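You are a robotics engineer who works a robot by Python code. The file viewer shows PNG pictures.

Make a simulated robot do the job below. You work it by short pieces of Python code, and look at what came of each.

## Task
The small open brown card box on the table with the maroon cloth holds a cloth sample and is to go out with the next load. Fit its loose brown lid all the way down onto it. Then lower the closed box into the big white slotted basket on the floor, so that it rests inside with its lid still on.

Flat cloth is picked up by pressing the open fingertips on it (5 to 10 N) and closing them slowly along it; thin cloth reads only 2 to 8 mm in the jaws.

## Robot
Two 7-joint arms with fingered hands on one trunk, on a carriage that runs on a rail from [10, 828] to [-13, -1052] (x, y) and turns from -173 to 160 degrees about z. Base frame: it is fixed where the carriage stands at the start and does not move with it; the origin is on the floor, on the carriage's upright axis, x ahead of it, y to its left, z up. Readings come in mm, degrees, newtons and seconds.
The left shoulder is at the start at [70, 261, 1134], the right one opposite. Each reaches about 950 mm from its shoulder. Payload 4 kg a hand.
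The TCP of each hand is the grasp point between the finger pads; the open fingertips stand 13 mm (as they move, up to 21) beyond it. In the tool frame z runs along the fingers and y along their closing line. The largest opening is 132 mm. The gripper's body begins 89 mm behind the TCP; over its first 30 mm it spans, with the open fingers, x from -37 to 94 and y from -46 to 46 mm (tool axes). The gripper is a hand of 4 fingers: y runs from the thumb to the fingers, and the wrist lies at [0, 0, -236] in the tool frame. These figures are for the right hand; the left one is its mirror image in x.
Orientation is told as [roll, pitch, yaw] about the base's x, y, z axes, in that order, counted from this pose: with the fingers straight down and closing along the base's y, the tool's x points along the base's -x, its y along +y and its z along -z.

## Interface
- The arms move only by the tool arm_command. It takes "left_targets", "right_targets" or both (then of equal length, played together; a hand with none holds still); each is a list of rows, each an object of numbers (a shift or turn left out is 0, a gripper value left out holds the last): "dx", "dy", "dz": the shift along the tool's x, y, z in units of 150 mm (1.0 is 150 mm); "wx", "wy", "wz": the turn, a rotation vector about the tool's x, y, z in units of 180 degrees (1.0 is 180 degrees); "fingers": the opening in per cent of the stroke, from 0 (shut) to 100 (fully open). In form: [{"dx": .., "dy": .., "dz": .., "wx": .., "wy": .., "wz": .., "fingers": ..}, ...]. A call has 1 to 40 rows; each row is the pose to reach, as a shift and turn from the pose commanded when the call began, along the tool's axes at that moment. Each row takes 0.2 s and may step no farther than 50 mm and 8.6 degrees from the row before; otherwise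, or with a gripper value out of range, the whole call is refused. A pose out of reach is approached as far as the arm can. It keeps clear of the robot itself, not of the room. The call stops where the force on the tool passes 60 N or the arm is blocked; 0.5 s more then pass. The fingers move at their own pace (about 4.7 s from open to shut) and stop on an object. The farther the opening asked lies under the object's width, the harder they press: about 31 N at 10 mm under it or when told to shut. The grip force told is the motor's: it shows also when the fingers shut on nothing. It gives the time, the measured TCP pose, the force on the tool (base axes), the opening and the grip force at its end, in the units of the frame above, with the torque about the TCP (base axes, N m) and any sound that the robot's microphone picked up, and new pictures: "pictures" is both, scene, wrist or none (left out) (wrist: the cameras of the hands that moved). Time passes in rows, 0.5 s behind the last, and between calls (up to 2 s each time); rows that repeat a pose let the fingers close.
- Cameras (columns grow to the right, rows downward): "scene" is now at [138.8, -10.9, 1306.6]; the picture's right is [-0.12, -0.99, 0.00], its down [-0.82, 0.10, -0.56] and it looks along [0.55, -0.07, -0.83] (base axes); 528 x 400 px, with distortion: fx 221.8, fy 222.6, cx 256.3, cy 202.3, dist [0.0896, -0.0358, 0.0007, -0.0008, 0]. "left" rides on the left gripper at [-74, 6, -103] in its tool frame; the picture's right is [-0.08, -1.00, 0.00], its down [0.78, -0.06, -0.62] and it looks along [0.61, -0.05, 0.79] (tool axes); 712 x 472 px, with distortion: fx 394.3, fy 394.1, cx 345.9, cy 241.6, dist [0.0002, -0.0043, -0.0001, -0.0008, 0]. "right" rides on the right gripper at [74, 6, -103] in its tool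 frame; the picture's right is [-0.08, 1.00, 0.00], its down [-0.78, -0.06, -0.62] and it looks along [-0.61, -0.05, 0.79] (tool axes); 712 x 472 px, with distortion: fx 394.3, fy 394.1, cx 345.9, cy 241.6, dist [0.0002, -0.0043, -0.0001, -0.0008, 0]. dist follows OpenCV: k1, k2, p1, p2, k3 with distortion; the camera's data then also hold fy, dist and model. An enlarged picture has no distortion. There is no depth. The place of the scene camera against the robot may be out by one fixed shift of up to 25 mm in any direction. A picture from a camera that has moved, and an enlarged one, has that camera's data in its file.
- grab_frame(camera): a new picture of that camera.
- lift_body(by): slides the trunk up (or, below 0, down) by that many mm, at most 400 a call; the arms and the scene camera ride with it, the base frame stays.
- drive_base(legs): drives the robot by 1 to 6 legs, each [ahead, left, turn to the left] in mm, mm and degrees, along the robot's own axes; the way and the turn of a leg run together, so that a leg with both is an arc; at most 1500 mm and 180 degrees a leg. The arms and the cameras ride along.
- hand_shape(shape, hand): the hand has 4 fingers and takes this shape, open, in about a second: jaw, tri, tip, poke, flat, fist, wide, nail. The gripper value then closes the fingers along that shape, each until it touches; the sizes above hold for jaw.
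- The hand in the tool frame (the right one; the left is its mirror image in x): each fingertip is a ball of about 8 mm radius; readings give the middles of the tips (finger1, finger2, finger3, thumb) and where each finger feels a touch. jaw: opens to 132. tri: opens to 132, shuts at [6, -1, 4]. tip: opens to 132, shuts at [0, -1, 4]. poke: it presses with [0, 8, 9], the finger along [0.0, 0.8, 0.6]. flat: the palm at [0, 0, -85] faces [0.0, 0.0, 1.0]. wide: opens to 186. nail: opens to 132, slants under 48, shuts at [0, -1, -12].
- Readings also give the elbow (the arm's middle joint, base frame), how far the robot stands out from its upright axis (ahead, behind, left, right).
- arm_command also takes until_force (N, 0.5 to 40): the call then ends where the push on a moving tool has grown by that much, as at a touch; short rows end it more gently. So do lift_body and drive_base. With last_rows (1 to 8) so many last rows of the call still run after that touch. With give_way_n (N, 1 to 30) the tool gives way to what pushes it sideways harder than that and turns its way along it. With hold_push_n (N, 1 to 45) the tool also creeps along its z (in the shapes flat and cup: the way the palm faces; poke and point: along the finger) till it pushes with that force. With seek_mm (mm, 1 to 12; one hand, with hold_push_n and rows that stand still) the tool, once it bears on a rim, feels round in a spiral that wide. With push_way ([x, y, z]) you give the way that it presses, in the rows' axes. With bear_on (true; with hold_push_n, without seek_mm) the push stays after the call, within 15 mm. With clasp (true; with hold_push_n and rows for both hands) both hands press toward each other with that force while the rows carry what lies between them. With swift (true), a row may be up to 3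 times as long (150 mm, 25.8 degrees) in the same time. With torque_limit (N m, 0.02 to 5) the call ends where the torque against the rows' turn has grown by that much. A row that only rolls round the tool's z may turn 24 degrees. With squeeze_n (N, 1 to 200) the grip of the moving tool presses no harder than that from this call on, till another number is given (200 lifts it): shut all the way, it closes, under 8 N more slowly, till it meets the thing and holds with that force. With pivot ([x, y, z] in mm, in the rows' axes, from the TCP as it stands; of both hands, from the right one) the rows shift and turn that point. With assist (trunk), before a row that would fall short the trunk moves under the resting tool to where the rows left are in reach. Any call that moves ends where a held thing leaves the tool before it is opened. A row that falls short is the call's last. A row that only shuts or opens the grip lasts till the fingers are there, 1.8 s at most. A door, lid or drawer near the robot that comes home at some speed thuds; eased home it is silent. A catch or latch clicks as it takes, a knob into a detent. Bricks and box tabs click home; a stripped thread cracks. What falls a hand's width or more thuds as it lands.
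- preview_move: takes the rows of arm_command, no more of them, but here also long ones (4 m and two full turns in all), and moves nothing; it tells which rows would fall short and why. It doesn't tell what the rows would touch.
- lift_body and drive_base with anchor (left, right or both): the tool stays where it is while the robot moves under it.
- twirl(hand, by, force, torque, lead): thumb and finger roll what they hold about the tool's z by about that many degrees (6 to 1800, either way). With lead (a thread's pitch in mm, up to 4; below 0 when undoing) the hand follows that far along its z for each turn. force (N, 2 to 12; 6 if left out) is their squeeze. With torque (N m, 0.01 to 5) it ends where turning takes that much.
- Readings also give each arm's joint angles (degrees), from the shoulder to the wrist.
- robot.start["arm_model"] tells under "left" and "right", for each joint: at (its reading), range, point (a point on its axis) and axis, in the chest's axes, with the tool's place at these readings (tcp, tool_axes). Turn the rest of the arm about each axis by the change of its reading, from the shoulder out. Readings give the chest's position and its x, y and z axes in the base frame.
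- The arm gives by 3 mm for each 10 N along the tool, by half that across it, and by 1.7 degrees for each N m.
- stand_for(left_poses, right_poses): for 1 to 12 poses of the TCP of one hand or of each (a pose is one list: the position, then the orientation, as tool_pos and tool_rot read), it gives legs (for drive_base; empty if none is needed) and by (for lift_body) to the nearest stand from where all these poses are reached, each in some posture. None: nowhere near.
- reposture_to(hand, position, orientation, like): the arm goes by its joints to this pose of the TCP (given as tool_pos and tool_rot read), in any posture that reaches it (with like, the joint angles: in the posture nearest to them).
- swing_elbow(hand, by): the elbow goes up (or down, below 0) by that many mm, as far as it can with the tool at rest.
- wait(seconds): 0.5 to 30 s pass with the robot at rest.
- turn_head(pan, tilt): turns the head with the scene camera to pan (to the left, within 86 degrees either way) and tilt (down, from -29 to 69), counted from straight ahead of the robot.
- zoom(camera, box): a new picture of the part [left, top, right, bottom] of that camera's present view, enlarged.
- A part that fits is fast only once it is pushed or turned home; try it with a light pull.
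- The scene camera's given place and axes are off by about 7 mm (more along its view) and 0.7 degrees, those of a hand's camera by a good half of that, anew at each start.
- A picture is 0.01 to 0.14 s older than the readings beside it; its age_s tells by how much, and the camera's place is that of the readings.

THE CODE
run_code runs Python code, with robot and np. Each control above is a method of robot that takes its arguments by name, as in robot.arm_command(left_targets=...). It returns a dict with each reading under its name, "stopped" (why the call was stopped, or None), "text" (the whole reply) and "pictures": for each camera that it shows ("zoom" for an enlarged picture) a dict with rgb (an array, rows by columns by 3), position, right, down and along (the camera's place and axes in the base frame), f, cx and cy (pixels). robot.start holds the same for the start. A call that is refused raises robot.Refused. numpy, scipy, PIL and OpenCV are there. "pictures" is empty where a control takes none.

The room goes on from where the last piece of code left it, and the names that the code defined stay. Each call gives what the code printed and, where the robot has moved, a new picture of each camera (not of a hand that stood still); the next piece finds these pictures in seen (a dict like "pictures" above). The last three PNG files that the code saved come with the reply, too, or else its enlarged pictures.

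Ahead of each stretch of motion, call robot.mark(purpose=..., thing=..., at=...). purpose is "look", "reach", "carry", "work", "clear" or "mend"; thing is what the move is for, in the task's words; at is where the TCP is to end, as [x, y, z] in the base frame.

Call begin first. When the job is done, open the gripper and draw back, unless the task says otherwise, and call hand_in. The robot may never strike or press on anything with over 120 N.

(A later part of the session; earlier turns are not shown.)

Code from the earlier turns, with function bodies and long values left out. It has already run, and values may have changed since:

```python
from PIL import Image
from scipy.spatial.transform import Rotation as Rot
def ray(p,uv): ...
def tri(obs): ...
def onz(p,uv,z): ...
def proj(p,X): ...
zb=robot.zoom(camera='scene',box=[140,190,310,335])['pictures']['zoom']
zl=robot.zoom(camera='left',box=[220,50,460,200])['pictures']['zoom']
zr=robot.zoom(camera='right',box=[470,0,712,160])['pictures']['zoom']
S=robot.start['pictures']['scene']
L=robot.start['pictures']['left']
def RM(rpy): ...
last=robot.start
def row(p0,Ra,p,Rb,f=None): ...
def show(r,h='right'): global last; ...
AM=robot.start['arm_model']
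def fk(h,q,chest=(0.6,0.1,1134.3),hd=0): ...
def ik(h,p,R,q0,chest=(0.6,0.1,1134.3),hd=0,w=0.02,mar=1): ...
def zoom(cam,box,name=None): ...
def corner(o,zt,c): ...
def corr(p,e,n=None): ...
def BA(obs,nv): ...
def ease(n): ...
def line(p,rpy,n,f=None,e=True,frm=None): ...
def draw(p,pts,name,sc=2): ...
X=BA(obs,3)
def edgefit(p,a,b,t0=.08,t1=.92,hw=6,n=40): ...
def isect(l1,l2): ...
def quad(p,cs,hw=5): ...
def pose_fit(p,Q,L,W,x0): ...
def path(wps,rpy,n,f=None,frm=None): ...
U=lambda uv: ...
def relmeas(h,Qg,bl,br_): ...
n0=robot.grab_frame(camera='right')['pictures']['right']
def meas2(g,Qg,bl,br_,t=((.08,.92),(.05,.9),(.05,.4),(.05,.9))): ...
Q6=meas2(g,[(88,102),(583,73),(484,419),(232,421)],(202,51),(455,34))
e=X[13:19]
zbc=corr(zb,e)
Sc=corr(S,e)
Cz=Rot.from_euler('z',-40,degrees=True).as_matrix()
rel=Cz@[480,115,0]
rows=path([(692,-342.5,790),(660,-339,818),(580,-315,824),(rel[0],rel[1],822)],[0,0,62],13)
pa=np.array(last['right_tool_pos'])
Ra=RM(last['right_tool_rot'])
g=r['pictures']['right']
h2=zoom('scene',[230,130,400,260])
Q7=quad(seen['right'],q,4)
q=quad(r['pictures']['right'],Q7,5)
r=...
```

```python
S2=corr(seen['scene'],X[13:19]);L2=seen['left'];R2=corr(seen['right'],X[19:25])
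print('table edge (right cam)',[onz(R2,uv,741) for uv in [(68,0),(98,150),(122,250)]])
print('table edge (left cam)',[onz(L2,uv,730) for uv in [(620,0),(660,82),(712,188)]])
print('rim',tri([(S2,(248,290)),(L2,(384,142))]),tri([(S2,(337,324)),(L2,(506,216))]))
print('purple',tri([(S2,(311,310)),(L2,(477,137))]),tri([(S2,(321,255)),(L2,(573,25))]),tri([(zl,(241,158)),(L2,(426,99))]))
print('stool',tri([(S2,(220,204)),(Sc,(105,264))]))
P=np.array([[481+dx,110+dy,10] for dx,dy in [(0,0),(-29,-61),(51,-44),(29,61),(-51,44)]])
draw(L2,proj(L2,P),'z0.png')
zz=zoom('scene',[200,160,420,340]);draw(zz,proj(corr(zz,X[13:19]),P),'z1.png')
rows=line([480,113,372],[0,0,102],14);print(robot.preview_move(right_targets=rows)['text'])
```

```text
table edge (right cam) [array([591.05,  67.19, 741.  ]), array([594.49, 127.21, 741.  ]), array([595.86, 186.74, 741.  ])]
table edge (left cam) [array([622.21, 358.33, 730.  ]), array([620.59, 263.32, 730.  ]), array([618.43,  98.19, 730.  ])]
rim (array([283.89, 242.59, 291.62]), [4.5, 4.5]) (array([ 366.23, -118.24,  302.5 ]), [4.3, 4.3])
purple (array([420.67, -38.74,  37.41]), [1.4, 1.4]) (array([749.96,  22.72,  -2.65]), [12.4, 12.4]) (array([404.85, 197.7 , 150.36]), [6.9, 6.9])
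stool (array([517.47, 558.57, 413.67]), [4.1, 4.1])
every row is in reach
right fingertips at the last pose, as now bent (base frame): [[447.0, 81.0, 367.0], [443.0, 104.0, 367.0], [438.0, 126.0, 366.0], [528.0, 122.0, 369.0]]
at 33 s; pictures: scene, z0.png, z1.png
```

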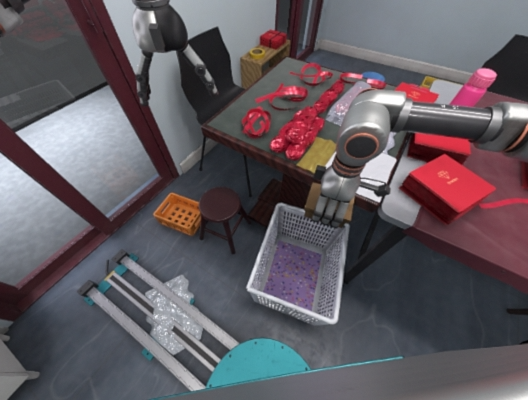

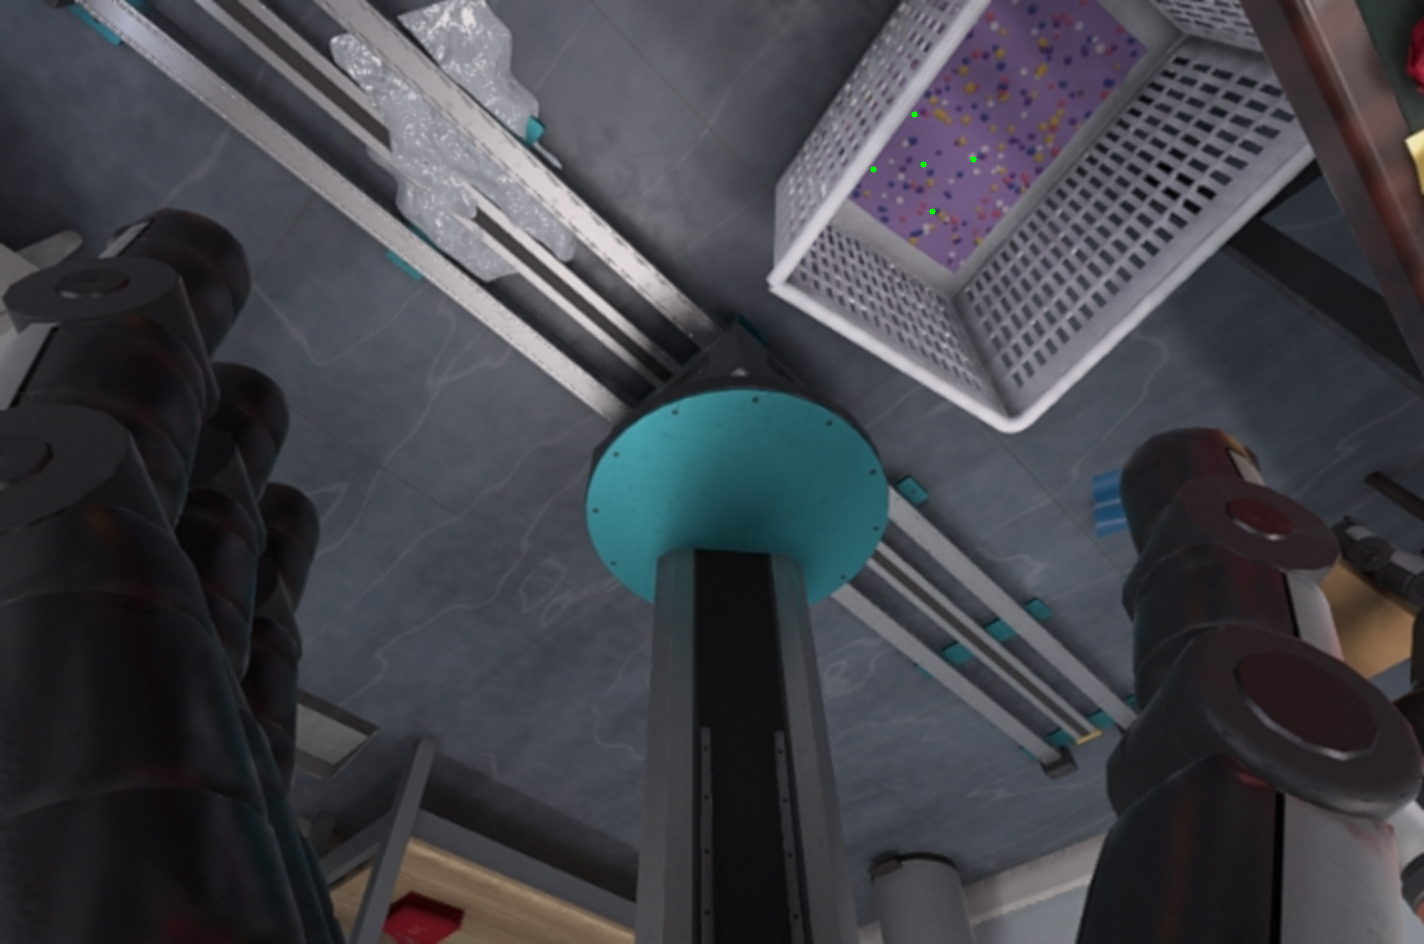

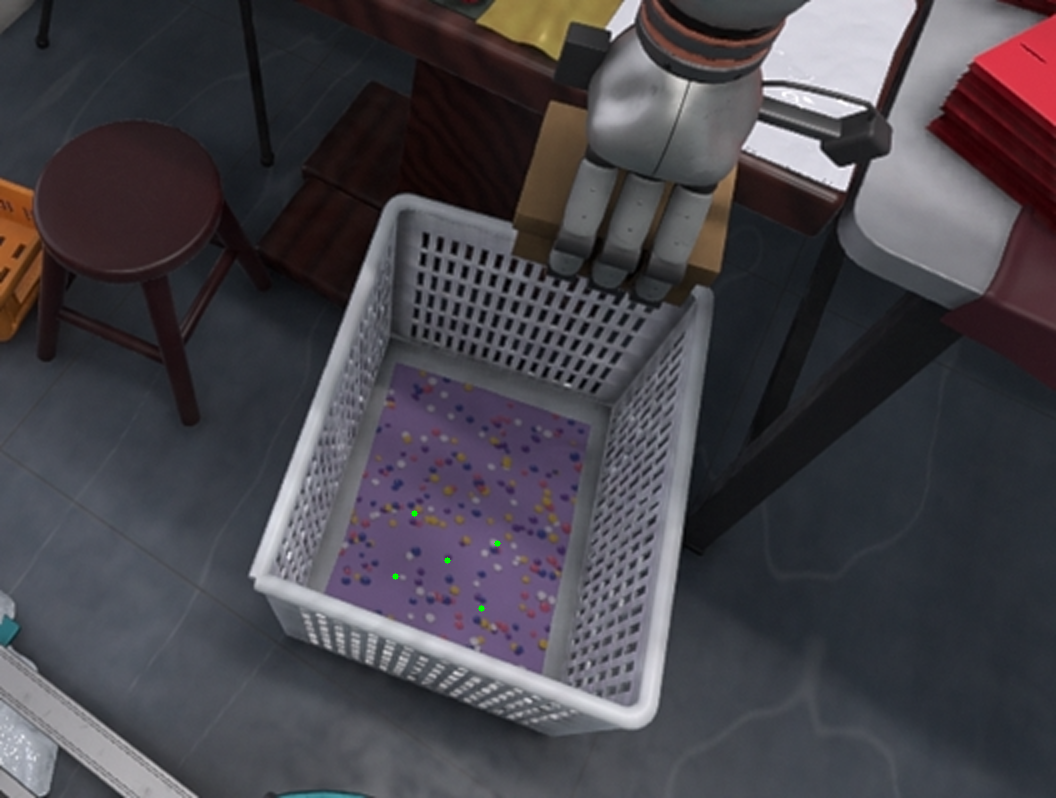

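```python
robot.mark(purpose='carry',thing='closed brown card box',at=[472,110,28])
r=robot.arm_command(right_targets=path([(473,110,740),(472,110,372)],[0,0,102],14));show(r)
print(fk('right',r['right_joint angles'],r['chest position'],39.6)[2])
print(quad(robot.grab_frame(camera='right')['pictures']['right'],Q7,5)-Q7, r['left_tool_pos'])
```

```text
stopped: None t 36.3
  right_tool_pos [471.1, 109.3, 371.3]
  right_tool_rot [0.1, 0.3, 101.9]
  right_force [-0.3, 0.3, -1.0]
  right_moment [0.01, -0.01, -0.01]
  right_width 69.2
  right_grasp_force 9.8
  right_shape jaw
  right_fingertips [[23.0, 38.3, 6.2], [-0.3, 39.5, 6.1], [-22.9, 38.9, 5.6], [0.2, -48.1, 4.0]]
  right_touch [[23.0, 32.9, 4.5], [0.1, 32.2, 5.8], [-23.4, 33.4, 5.3], [0.0, -40.9, 4.3]]
  right_joint angles [39.3, 23.8, -93.9, 50.2, -117.3, 43.7, 67.7]
  right_elbow [471.3, -108.9, 857.1]
  trunk travel left (down, up) [-610.0, 330.0]
  robot x, y, heading [-0.8, 0.6, 39.7]
  chest position [0.1, -0.9, 1133.4]
 extra {'right_touch': [[23.0, 32.9, 4.5], [0.1, 32.2, 5.8], [-23.4, 33.4, 5.3], [0.0, -40.9, 4.3]], "right joints allow a turn about the tool's z of": [110.0, -240.0]}
[[ 173.87 -101.14 1133.4 ]
 [ 220.47 -157.46 1133.4 ]
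 [ 299.12 -150.92 1054.26]
 [ 469.35 -109.58  858.52]
 [ 507.83  -53.29  771.83]
 [ 471.76  110.55  608.89]
 [ 471.66  110.36  553.89]]
[[-0.25  0.18]
 [-0.36  0.23]
 [-0.18 -0.28]
 [ 0.01 -0.02]] [437.8, 507.1, 1013.9]
at 36 s; pictures: scene, right
```

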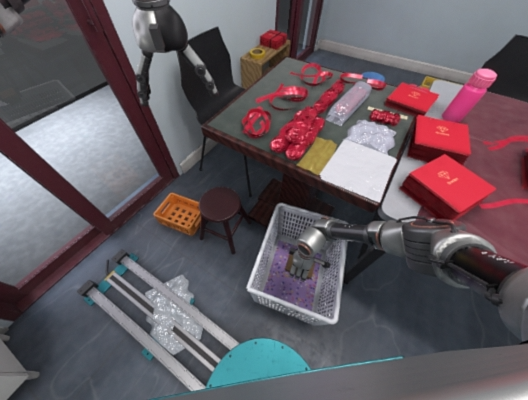

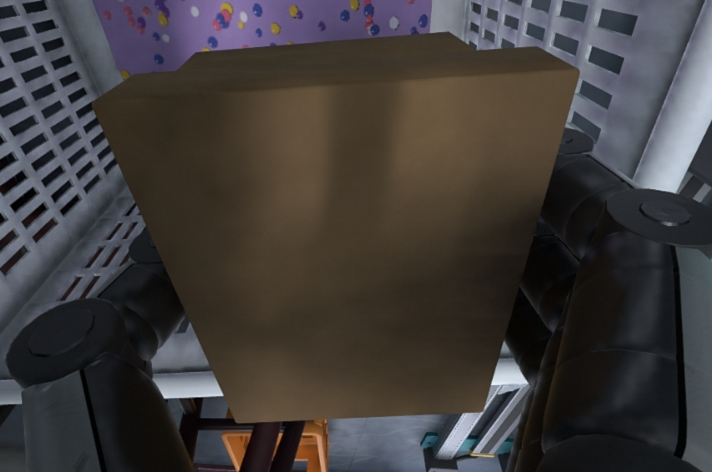

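```python
zz=zoom('scene',[340,170,528,312]);zc=corr(zz,X[13:19])
print('edge',[onz(corr(seen['scene'],X[13:19]),uv,741) for uv in [(381,213),(410,226)]],[onz(S2,uv,741) for uv in [(381,213),(412,226),(470,252),(525,277)]])
pts=fk('right',last['right_joint angles'],last['chest position'],39.6)[2]
P=[[588,y,z] for y in range(-220,-20,15) for z in (860,800)]+list(pts[2:5])
draw(zz,proj(zc,np.array(P,float)),'z0.png')
R3=corr(seen['right'],X[19:25])
print(tri([(R3,(432,20)),(R2,(397,30))]))
print(tri([(corr(zoom('scene',[200,160,420,340]),X[13:19]),U((396,362))),(corr(zr,X[19:25]),(415,52)),(zbc,(183,177))]))
Image.fromarray(R2['rgb'][:120,180:480]).resize((1200,480),Image.LANCZOS).save('z1.png')
Image.fromarray(R3['rgb'][:120,80:480]).resize((1200,360),Image.LANCZOS).save('z2.png')
```

```text
edge [array([585.33, -33.45, 741.  ]), array([ 584.04, -109.88,  741.  ])] [array([585.03, -34.05, 741.  ]), array([ 586.53, -114.86,  741.  ]), array([ 584.33, -249.22,  741.  ]), array([ 583.2 , -364.22,  741.  ])]
(array([420.51,  97.7 , 256.6 ]), [38.2, 38.2])
(array([692.9 , 298.65,  -0.59]), [8.3, 6.3, 2.1])
at 36 s; pictures: z0.png, z1.png, z2.png
```

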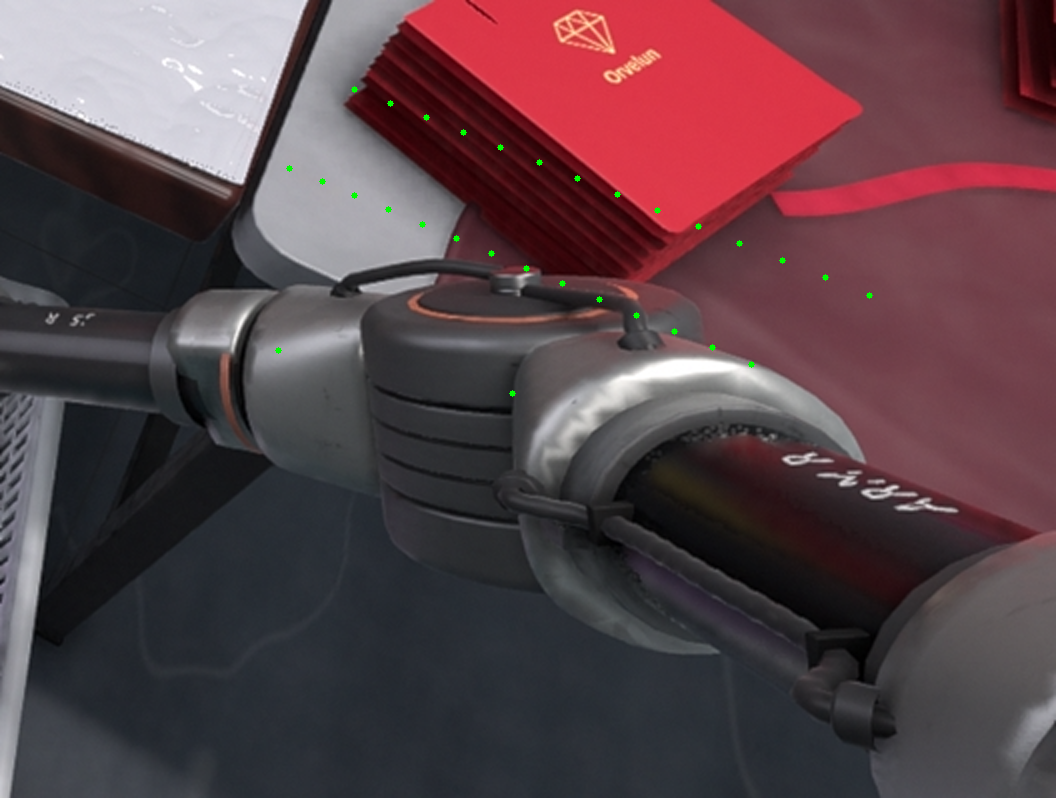

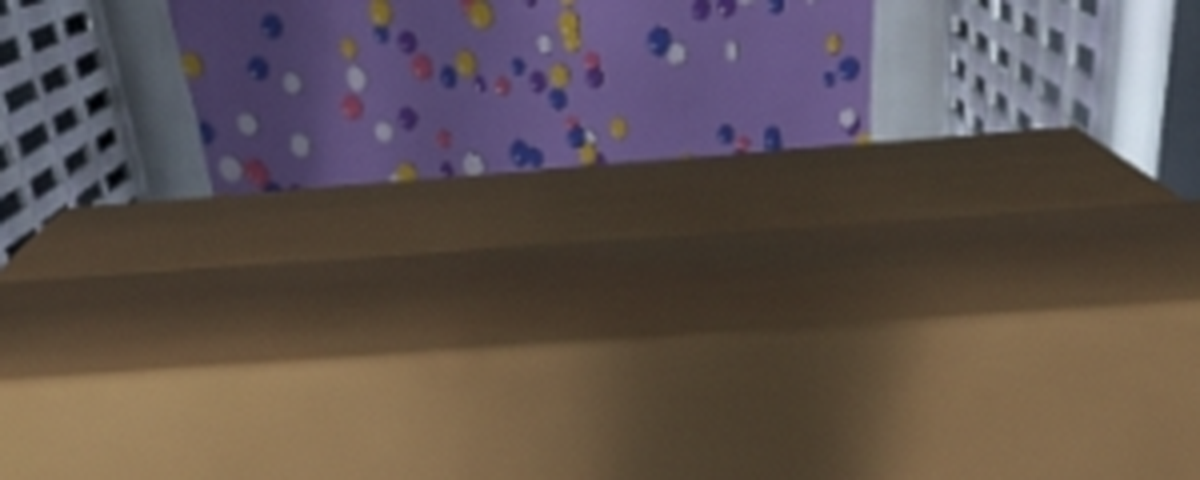

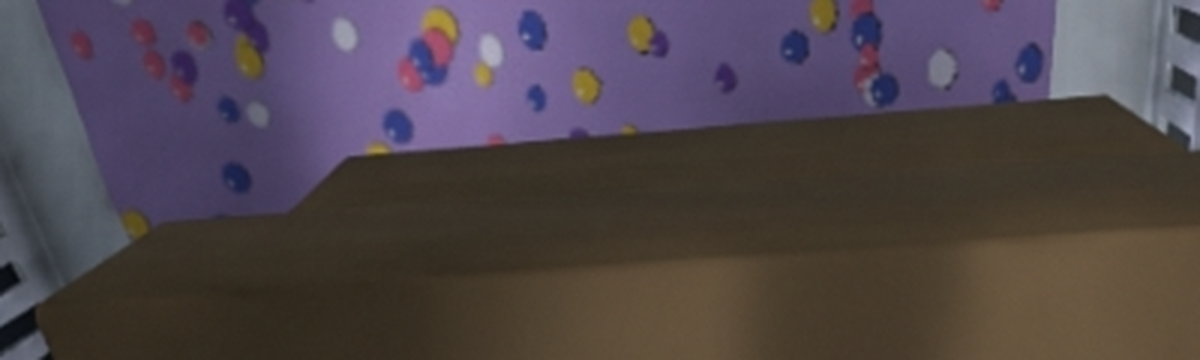

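```python
for z in (0,10,20,40):
    print(z,[ (onz(R2,(180+a[0]/4-.4,a[1]/4-.4),z)-onz(R3,(80+b[0]/3-.33,b[1]/3-.33),z))[:2] for a,b in [((190,65),(135,225)),((271,26),(236,178))]],
      [np.dot(onz(R,a,z)-onz(R,b,z),[.976,.22,0]).round(1) for R,a,b in [(R2,(180+172/4,5),(180+873/4,16)),(R3,(80+75/3,33),(80+1052/3,20))]])
def axis4(q,hd=39.6):
    m=AM['right'];R=np.eye(3)
    for i in range(3):
        a=np.array(m['axis'][i]);R=R@Rot.from_rotvec(a/np.linalg.norm(a)*np.radians(q[i]-m['at'][i])).as_matrix()
    return Rot.from_euler('z',hd,degrees=True).as_matrix()@R@np.array(m['axis'][3])
q=np.array(last['right_joint angles']);a=axis4(q);a*=np.sign(a[0]);print(a)
for d in (50,60,70,80,90,100): print(d,pts[3]+a*d,proj(zc,pts[3]+a*d)*2)
ch=last['chest position'];Rt=RM([0,0,102])
for dq,z in [(0,371),(0,340),(0,320),(15,371),(30,371),(45,371)]:
    q2,_=ik('right',np.array([471.6,110.3,z]),Rt,q+[0,0,dq*2,0,0,0,0],ch,39.6);P=fk('right',q2,ch,39.6)[2];a2=axis4(q2);a2*=np.sign(a2[0])
    print(dq,z,q2,P[3],P[4],'cap xmax',(P[3]+a2*75)[0]+58*np.sqrt(1-a2[0]**2))
print(robot.preview_move(right_targets=line([472,110,320],[0,0,102],3))['text'])
```

```text
0 [array([-3.04, -1.78]), array([-2.99, -2.03])] [np.float64(347.8), np.float64(350.8)]
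10 [array([-0.54, -0.18]), array([-0.89, -0.66])] [np.float64(343.9), np.float64(343.4)]
20 [array([1.97, 1.41]), array([1.21, 0.71])] [np.float64(340.1), np.float64(336.0)]
40 [array([6.99, 4.6 ]), array([5.4 , 3.46])] [np.float64(332.4), np.float64(321.3)]
[0.57 0.55 0.61]
50 [497.77 -82.02 889.05] [[495.28 261.79]]
60 [503.46 -76.51 895.16] [[492.13 235.52]]
70 [509.14 -71.   901.27] [[488.96 209.18]]
80 [514.83 -65.49 907.37] [[485.79 182.78]]
90 [520.51 -59.98 913.48] [[482.61 156.3 ]]
100 [526.2  -54.46 919.59] [[479.42 129.75]]
0 371 [  39.16   23.62  -93.85   49.76 -117.33   43.3    67.43] [ 468.32 -108.96  857.7 ] [507.04 -53.09 770.85] cap xmax 558.714783397087
0 340 [  36.04   18.72  -91.55   38.26 -113.96   39.49   59.34] [441.78 -91.05 839.45] [487.27 -45.83 749.73] cap xmax 533.4982051639827
0 320 [  33.71   14.49  -88.42   28.55 -111.05   36.91   51.46] [418.74 -75.09 827.31] [469.25 -39.41 735.97] cap xmax 511.6889458649378
15 371 [  32.1    23.94  -76.94   50.95 -128.05   49.11   62.81] [ 448.2  -129.11  838.23] [489.63 -70.64 754.39] cap xmax 542.5894086511944
30 371 [  25.05   22.57  -60.21   52.42 -138.35   54.37   57.18] [ 422.13 -143.64  818.86] [467.26 -83.46 738.2 ] cap xmax 516.6527788957251
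45 371 [  18.64   19.55  -44.24   54.12 -148.28   58.87   50.77] [ 391.46 -151.09  800.97] [441.2  -90.4  723.46] cap xmax 484.98866847808927
every row is in reach
right fingertips at the last pose, as now bent (base frame): [[441.0, 79.0, 315.0], [436.0, 102.0, 315.0], [431.0, 124.0, 315.0], [521.0, 120.0, 317.0]]
at 36 s; pictures: scene
```

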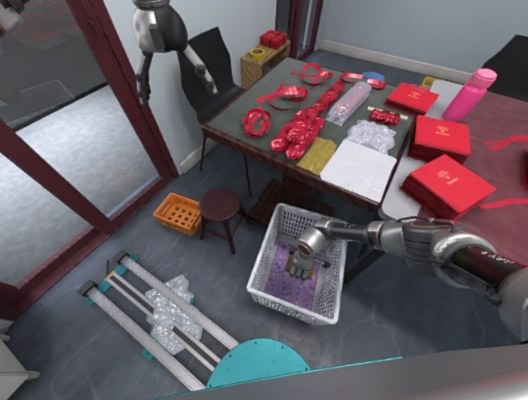

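```python
robot.mark(purpose='carry',thing='closed brown card box',at=[472,110,31])
r=robot.lift_body(by=-320);show(r);print(r['left_tool_pos'],r['left_force'])
if r['stopped'] is None and np.linalg.norm(r['right_force'])<3:
    r=robot.arm_command(right_targets=[dict(dz=d/150) for d in (4,8,12,15,17,19,21,23,25,27,29,31)],until_force=2.5);show(r)
```

```text
stopped: None t 40.7
  right_tool_pos [473.7, 109.7, 53.5]
  right_tool_rot [0.0, 0.2, 101.9]
  right_force [0.0, -0.5, -0.1]
  right_moment [-0.01, 0.02, -0.05]
  right_width 69.2
  right_grasp_force 10.1
  right_shape jaw
  right_fingertips [[23.0, 38.3, 6.2], [-0.3, 39.5, 6.1], [-22.9, 38.9, 5.6], [0.2, -48.1, 4.0]]
  right_touch [[22.6, 33.1, 5.2], [0.3, 33.0, 5.1], [-22.5, 32.7, 5.4], [0.0, -41.5, 4.3]]
  right_joint angles [39.9, 23.7, -95.3, 49.9, -116.4, 43.1, 67.9]
  right_elbow [467.6, -108.3, 539.5]
  trunk travel left (down, up) [-290.0, 650.0]
  robot x, y, heading [-0.8, 0.6, 39.7]
  chest position [-0.2, -0.0, 814.2]
 extra {'right_touch': [[22.6, 33.1, 5.2], [0.3, 33.0, 5.1], [-22.5, 32.7, 5.4], [0.0, -41.5, 4.3]]}
[437.7, 506.8, 695.8] [0.4, 0.9, -0.2]
stopped: stopped in row 10 (right hand): the force on the tool changed by as much as was asked; the commanded pose now lies on the row's line, as far along as the tool got t 43.2
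  right_tool_pos [472.4, 108.6, 27.9]
  right_tool_rot [0.0, 0.3, 101.9]
  right_force [-0.4, 0.2, 0.7]
  right_moment [0.02, -0.01, -0.01]
  right_width 69.2
  right_grasp_force 10.3
  right_shape jaw
  right_fingertips [[23.0, 38.3, 6.2], [-0.3, 39.5, 6.1], [-22.9, 38.9, 5.6], [0.2, -48.1, 4.0]]
  right_touch [[22.9, 33.3, 4.7], [-0.1, 32.9, 4.6], [-23.1, 33.3, 4.1], [0.1, -40.5, 4.0]]
  right_joint angles [37.4, 20.1, -93.7, 41.4, -113.8, 40.3, 61.9]
  right_elbow [453.3, -96.8, 524.8]
  trunk travel left (down, up) [-291.0, 649.0]
  robot x, y, heading [-0.8, 0.6, 39.7]
  chest position [-0.3, -0.1, 814.1]
 extra {'right_touch': [[22.9, 33.3, 4.7], [-0.1, 32.9, 4.6], [-23.1, 33.3, 4.1], [0.1, -40.5, 4.0]], "right joints allow a turn about the tool's z of": [110.0, -230.0], 'stopped in row 10 (right hand)': "the force on the tool changed by as much as was asked; the commanded pose now lies on the row's line, as far along as the tool got"}
at 43 s; pictures: scene, right, left
```

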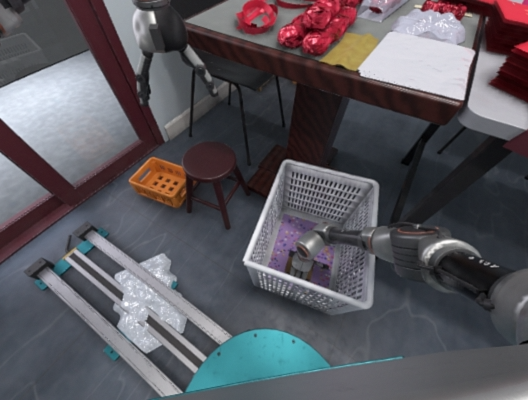

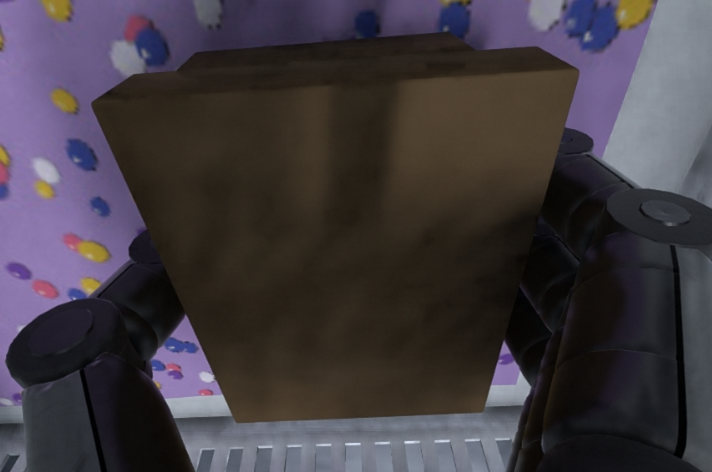

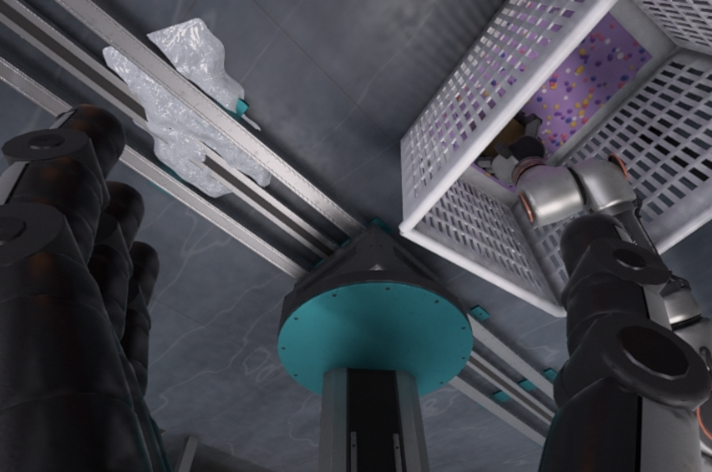

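```python
robot.mark(purpose='clear',thing='closed brown card box',at=[472,109,350])
r=robot.arm_command(right_targets=[dict(fingers=92)],pictures='wrist');show(r)
g=r['pictures']['right'];Image.fromarray(np.clip(g['rgb']*1.8,0,255).astype(np.uint8)).resize((1424,944),Image.LANCZOS).save('z0.png')
```

```text
stopped: None t 45.0
  right_tool_pos [472.4, 108.7, 27.8]
  right_tool_rot [0.0, 0.3, 101.9]
  right_force [-0.1, -0.9, -0.4]
  right_mean force [0.0, -0.1, 0.11]
  right_moment [0.01, 0.01, 0.01]
  right_width 120.4
  right_grasp_force 0.1
  right_shape jaw
  right_fingertips [[22.4, 68.8, 5.1], [0.5, 68.2, 5.3], [-22.2, 68.8, 4.9], [0.0, -69.6, 2.8]]
  right_joint angles [37.4, 20.1, -93.7, 41.3, -113.9, 40.2, 61.9]
  right_elbow [452.1, -93.5, 525.5]
  trunk travel left (down, up) [-291.0, 649.0]
  robot x, y, heading [-0.8, 0.6, 39.7]
  chest position [-0.3, -0.1, 814.1]
 extra {'left_mean force': [0.06, 0.14, 0.1], 'right_mean force': [0.0, -0.1, 0.11], "right joints allow a turn about the tool's z of": [110.0, -230.0]}
at 45 s; pictures: scene, right, z0.png
```

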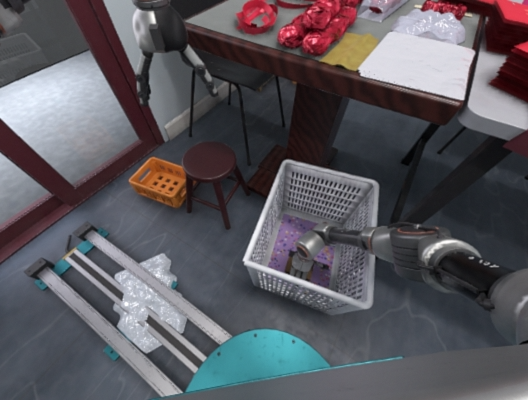

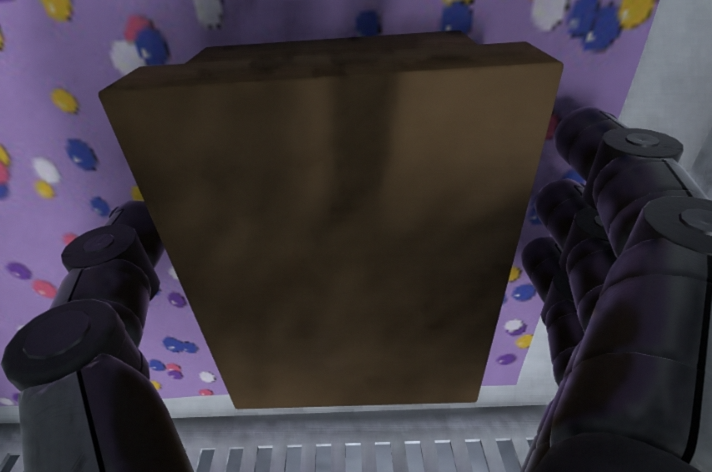

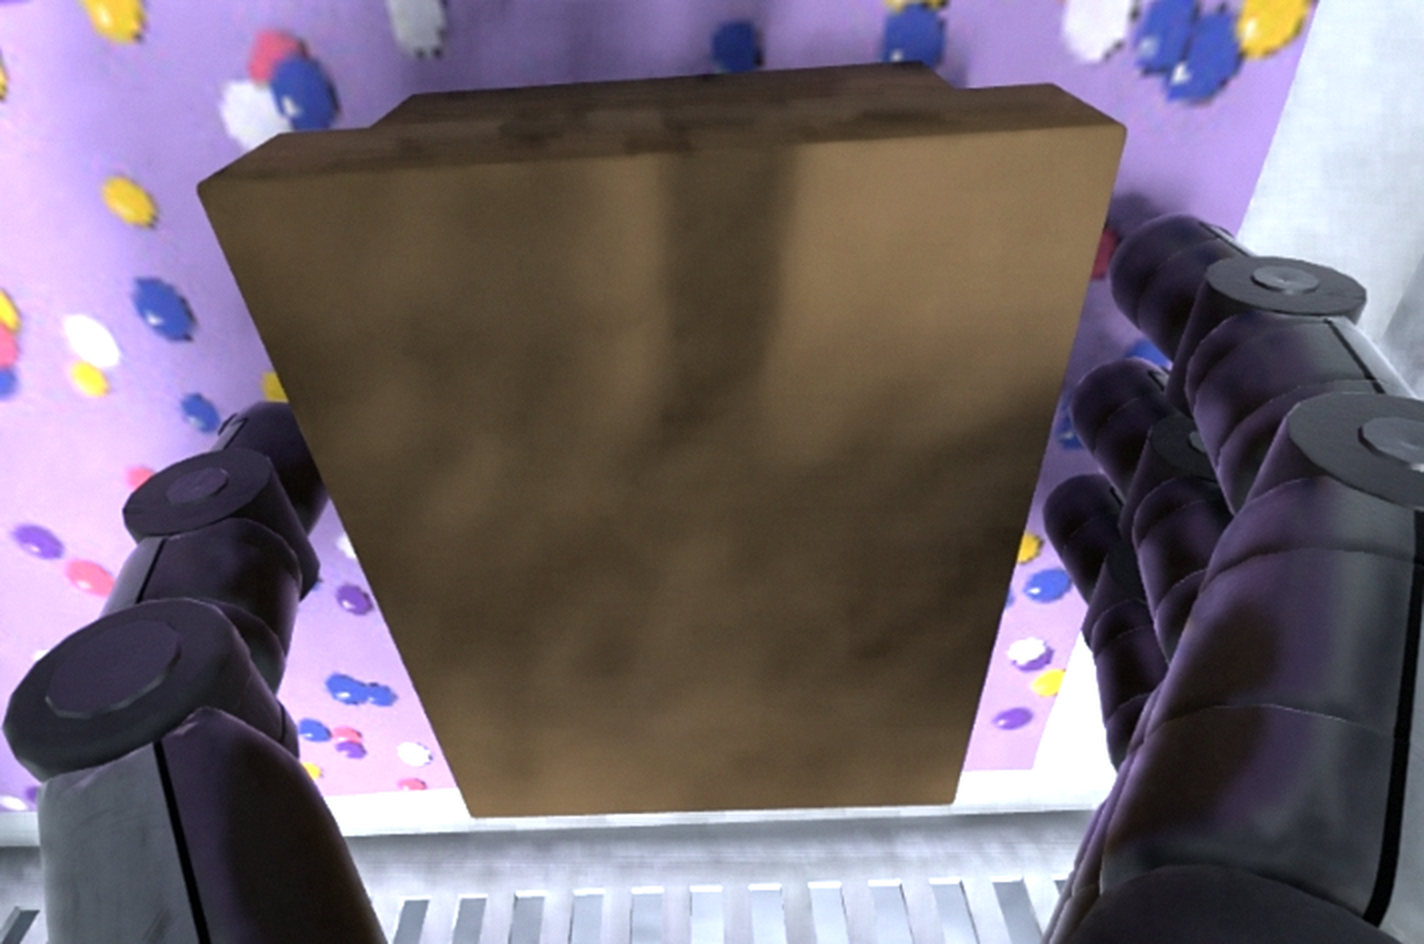

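```python
def height(g,Qg,bl,br_,x0):
    p=corr(g,X[19:25]);q=quad(g,Qg,4);lp,er=pose_fit(p,q,X[9],X[10],x0)
    bl=np.array(bl,float);br_=np.array(br_,float)
    l=edgefit(g,bl,br_,hw=3);l1=edgefit(g,bl,bl+[-21,16],.15,.85,hw=3,n=12);l2=edgefit(g,br_,br_+[17,12],.2,.8,hw=3,n=12)
    A,B=isect(l,l1),isect(l,l2);zs=np.linspace(lp[2]-70,lp[2]-40,301)
    w=[np.linalg.norm(onz(p,A,z)-onz(p,B,z)) for z in zs];zb_=zs[np.argmin(np.abs(np.array(w)-73.5))]
    print(lp,round(er,2),A,B,'bottom',round(zb_,1),'height',round(lp[2]-zb_,1))
height(n0,[(110,100),(590,66),(491,409),(246,417)],(220,52),(474,34),[693,-340,795,0,0,0])
height(g,[(98,93),(564,62),(477,402),(235,408)],(207,47),(462,31),[472,108,62,0,0,102])
```

```text
[ 695.69 -340.6   793.97    0.14   -0.03   -0.62] 0.12 [218.73  51.02] [478.39  33.43] bottom 741.1 height 52.9
[473.32 108.55  59.31   0.07   0.1  101.42] 0.18 [206.05  46.47] [459.7   29.57] bottom 5.7 height 53.6
at 45 s; pictures: none, as the robot has not moved
```

```python
robot.mark(purpose='clear',thing='closed brown card box',at=[472,109,378])
r=robot.lift_body(by=350);show(r)
a=zoom('scene',[235,195,375,335]);Image.fromarray(a['rgb']).resize((1056,798),Image.LANCZOS).save('z0.png')
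b=zoom('left',[410,30,530,130],'z1.png')
c=zoom('right',[250,0,430,120],'z2.png')
```

```text
stopped: None t 49.9
  right_tool_pos [472.5, 107.6, 376.7]
  right_tool_rot [0.1, 0.3, 101.8]
  right_force [-0.1, -0.4, 0.5]
  right_moment [0.04, 0.01, 0.03]
  right_width 120.7
  right_grasp_force 0.0
  right_shape jaw
  right_fingertips [[22.4, 68.8, 5.1], [0.5, 68.2, 5.3], [-22.2, 68.8, 4.9], [0.0, -69.6, 2.8]]
  right_joint angles [37.2, 20.0, -93.7, 41.1, -113.8, 40.1, 61.8]
  right_elbow [449.7, -93.9, 873.3]
  trunk travel left (down, up) [-641.0, 299.0]
  robot x, y, heading [-0.8, 0.6, 39.7]
  chest position [0.3, 0.4, 1161.5]
at 50 s; pictures: scene, right, left, z0.png, z1.png, z2.png
```

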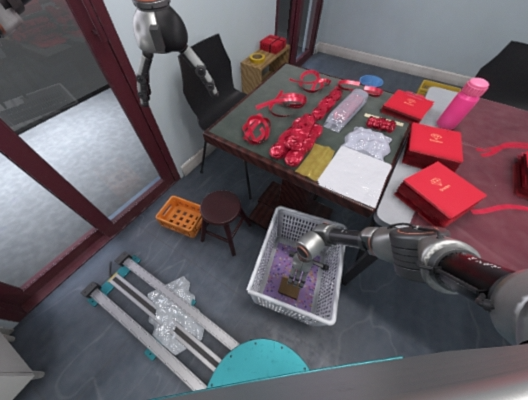

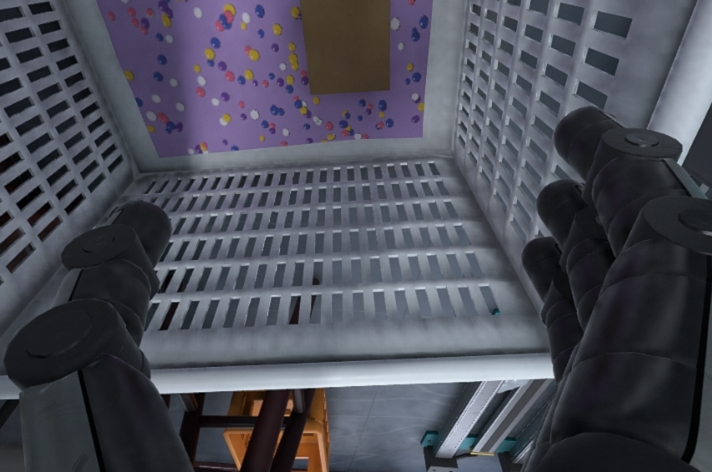

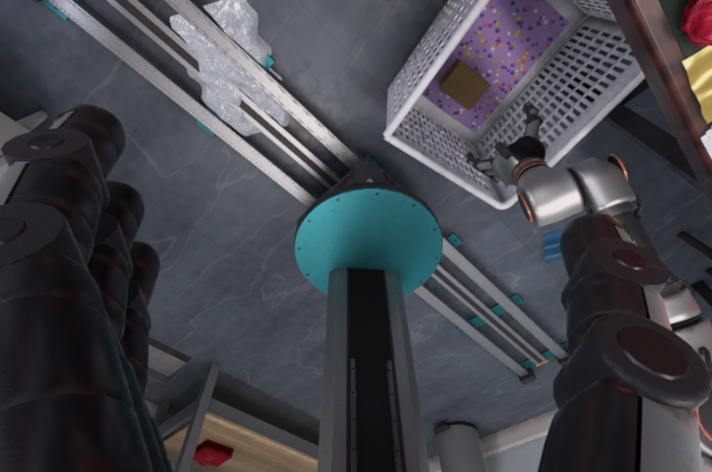

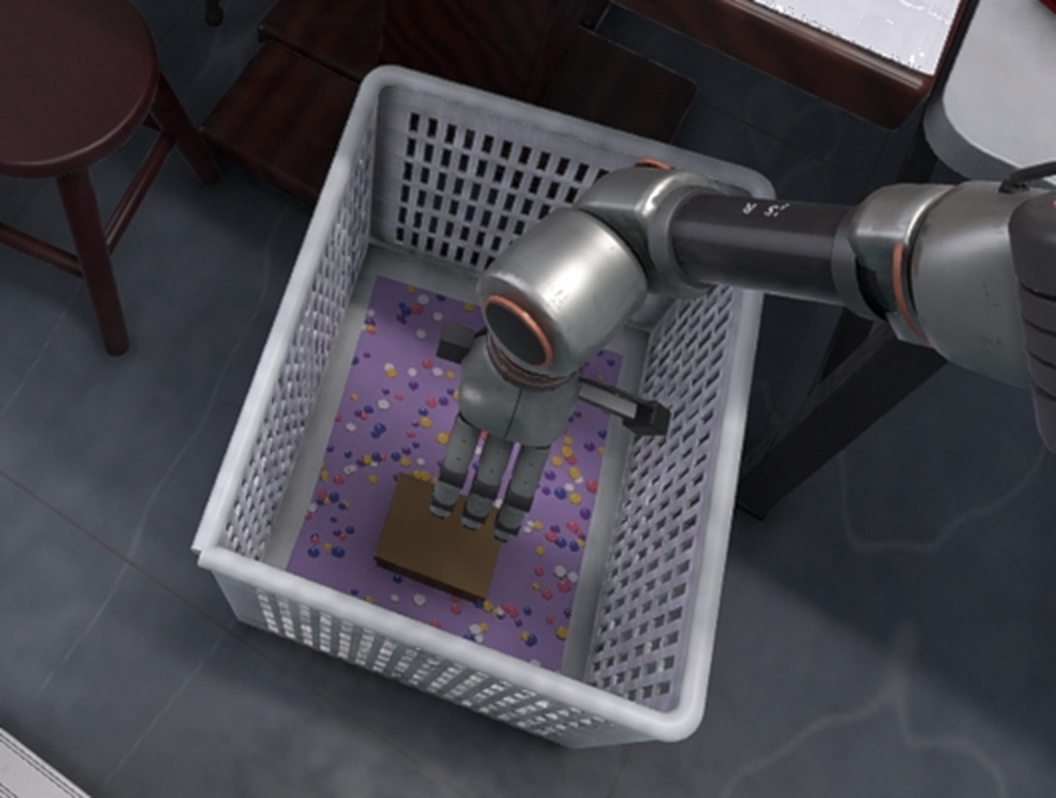

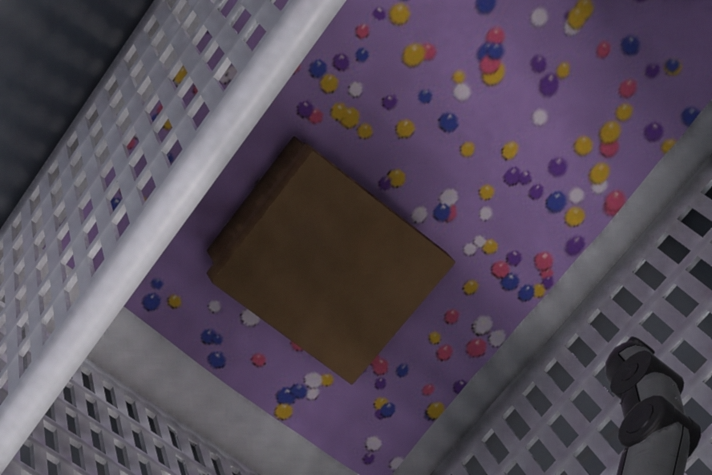

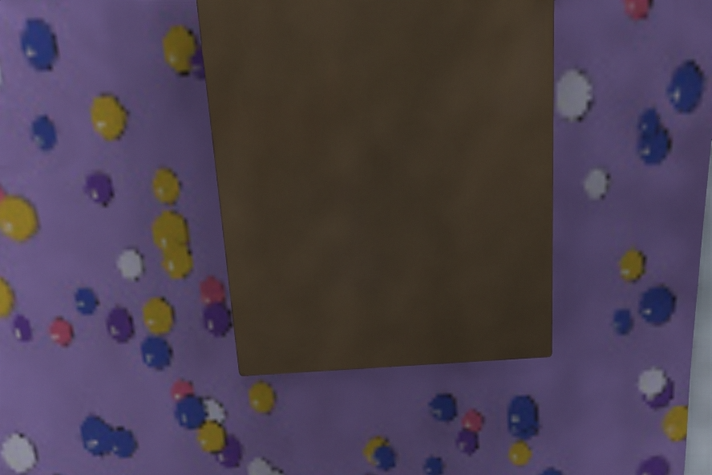

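Request:
hand_in()

```text
Handed in.
```

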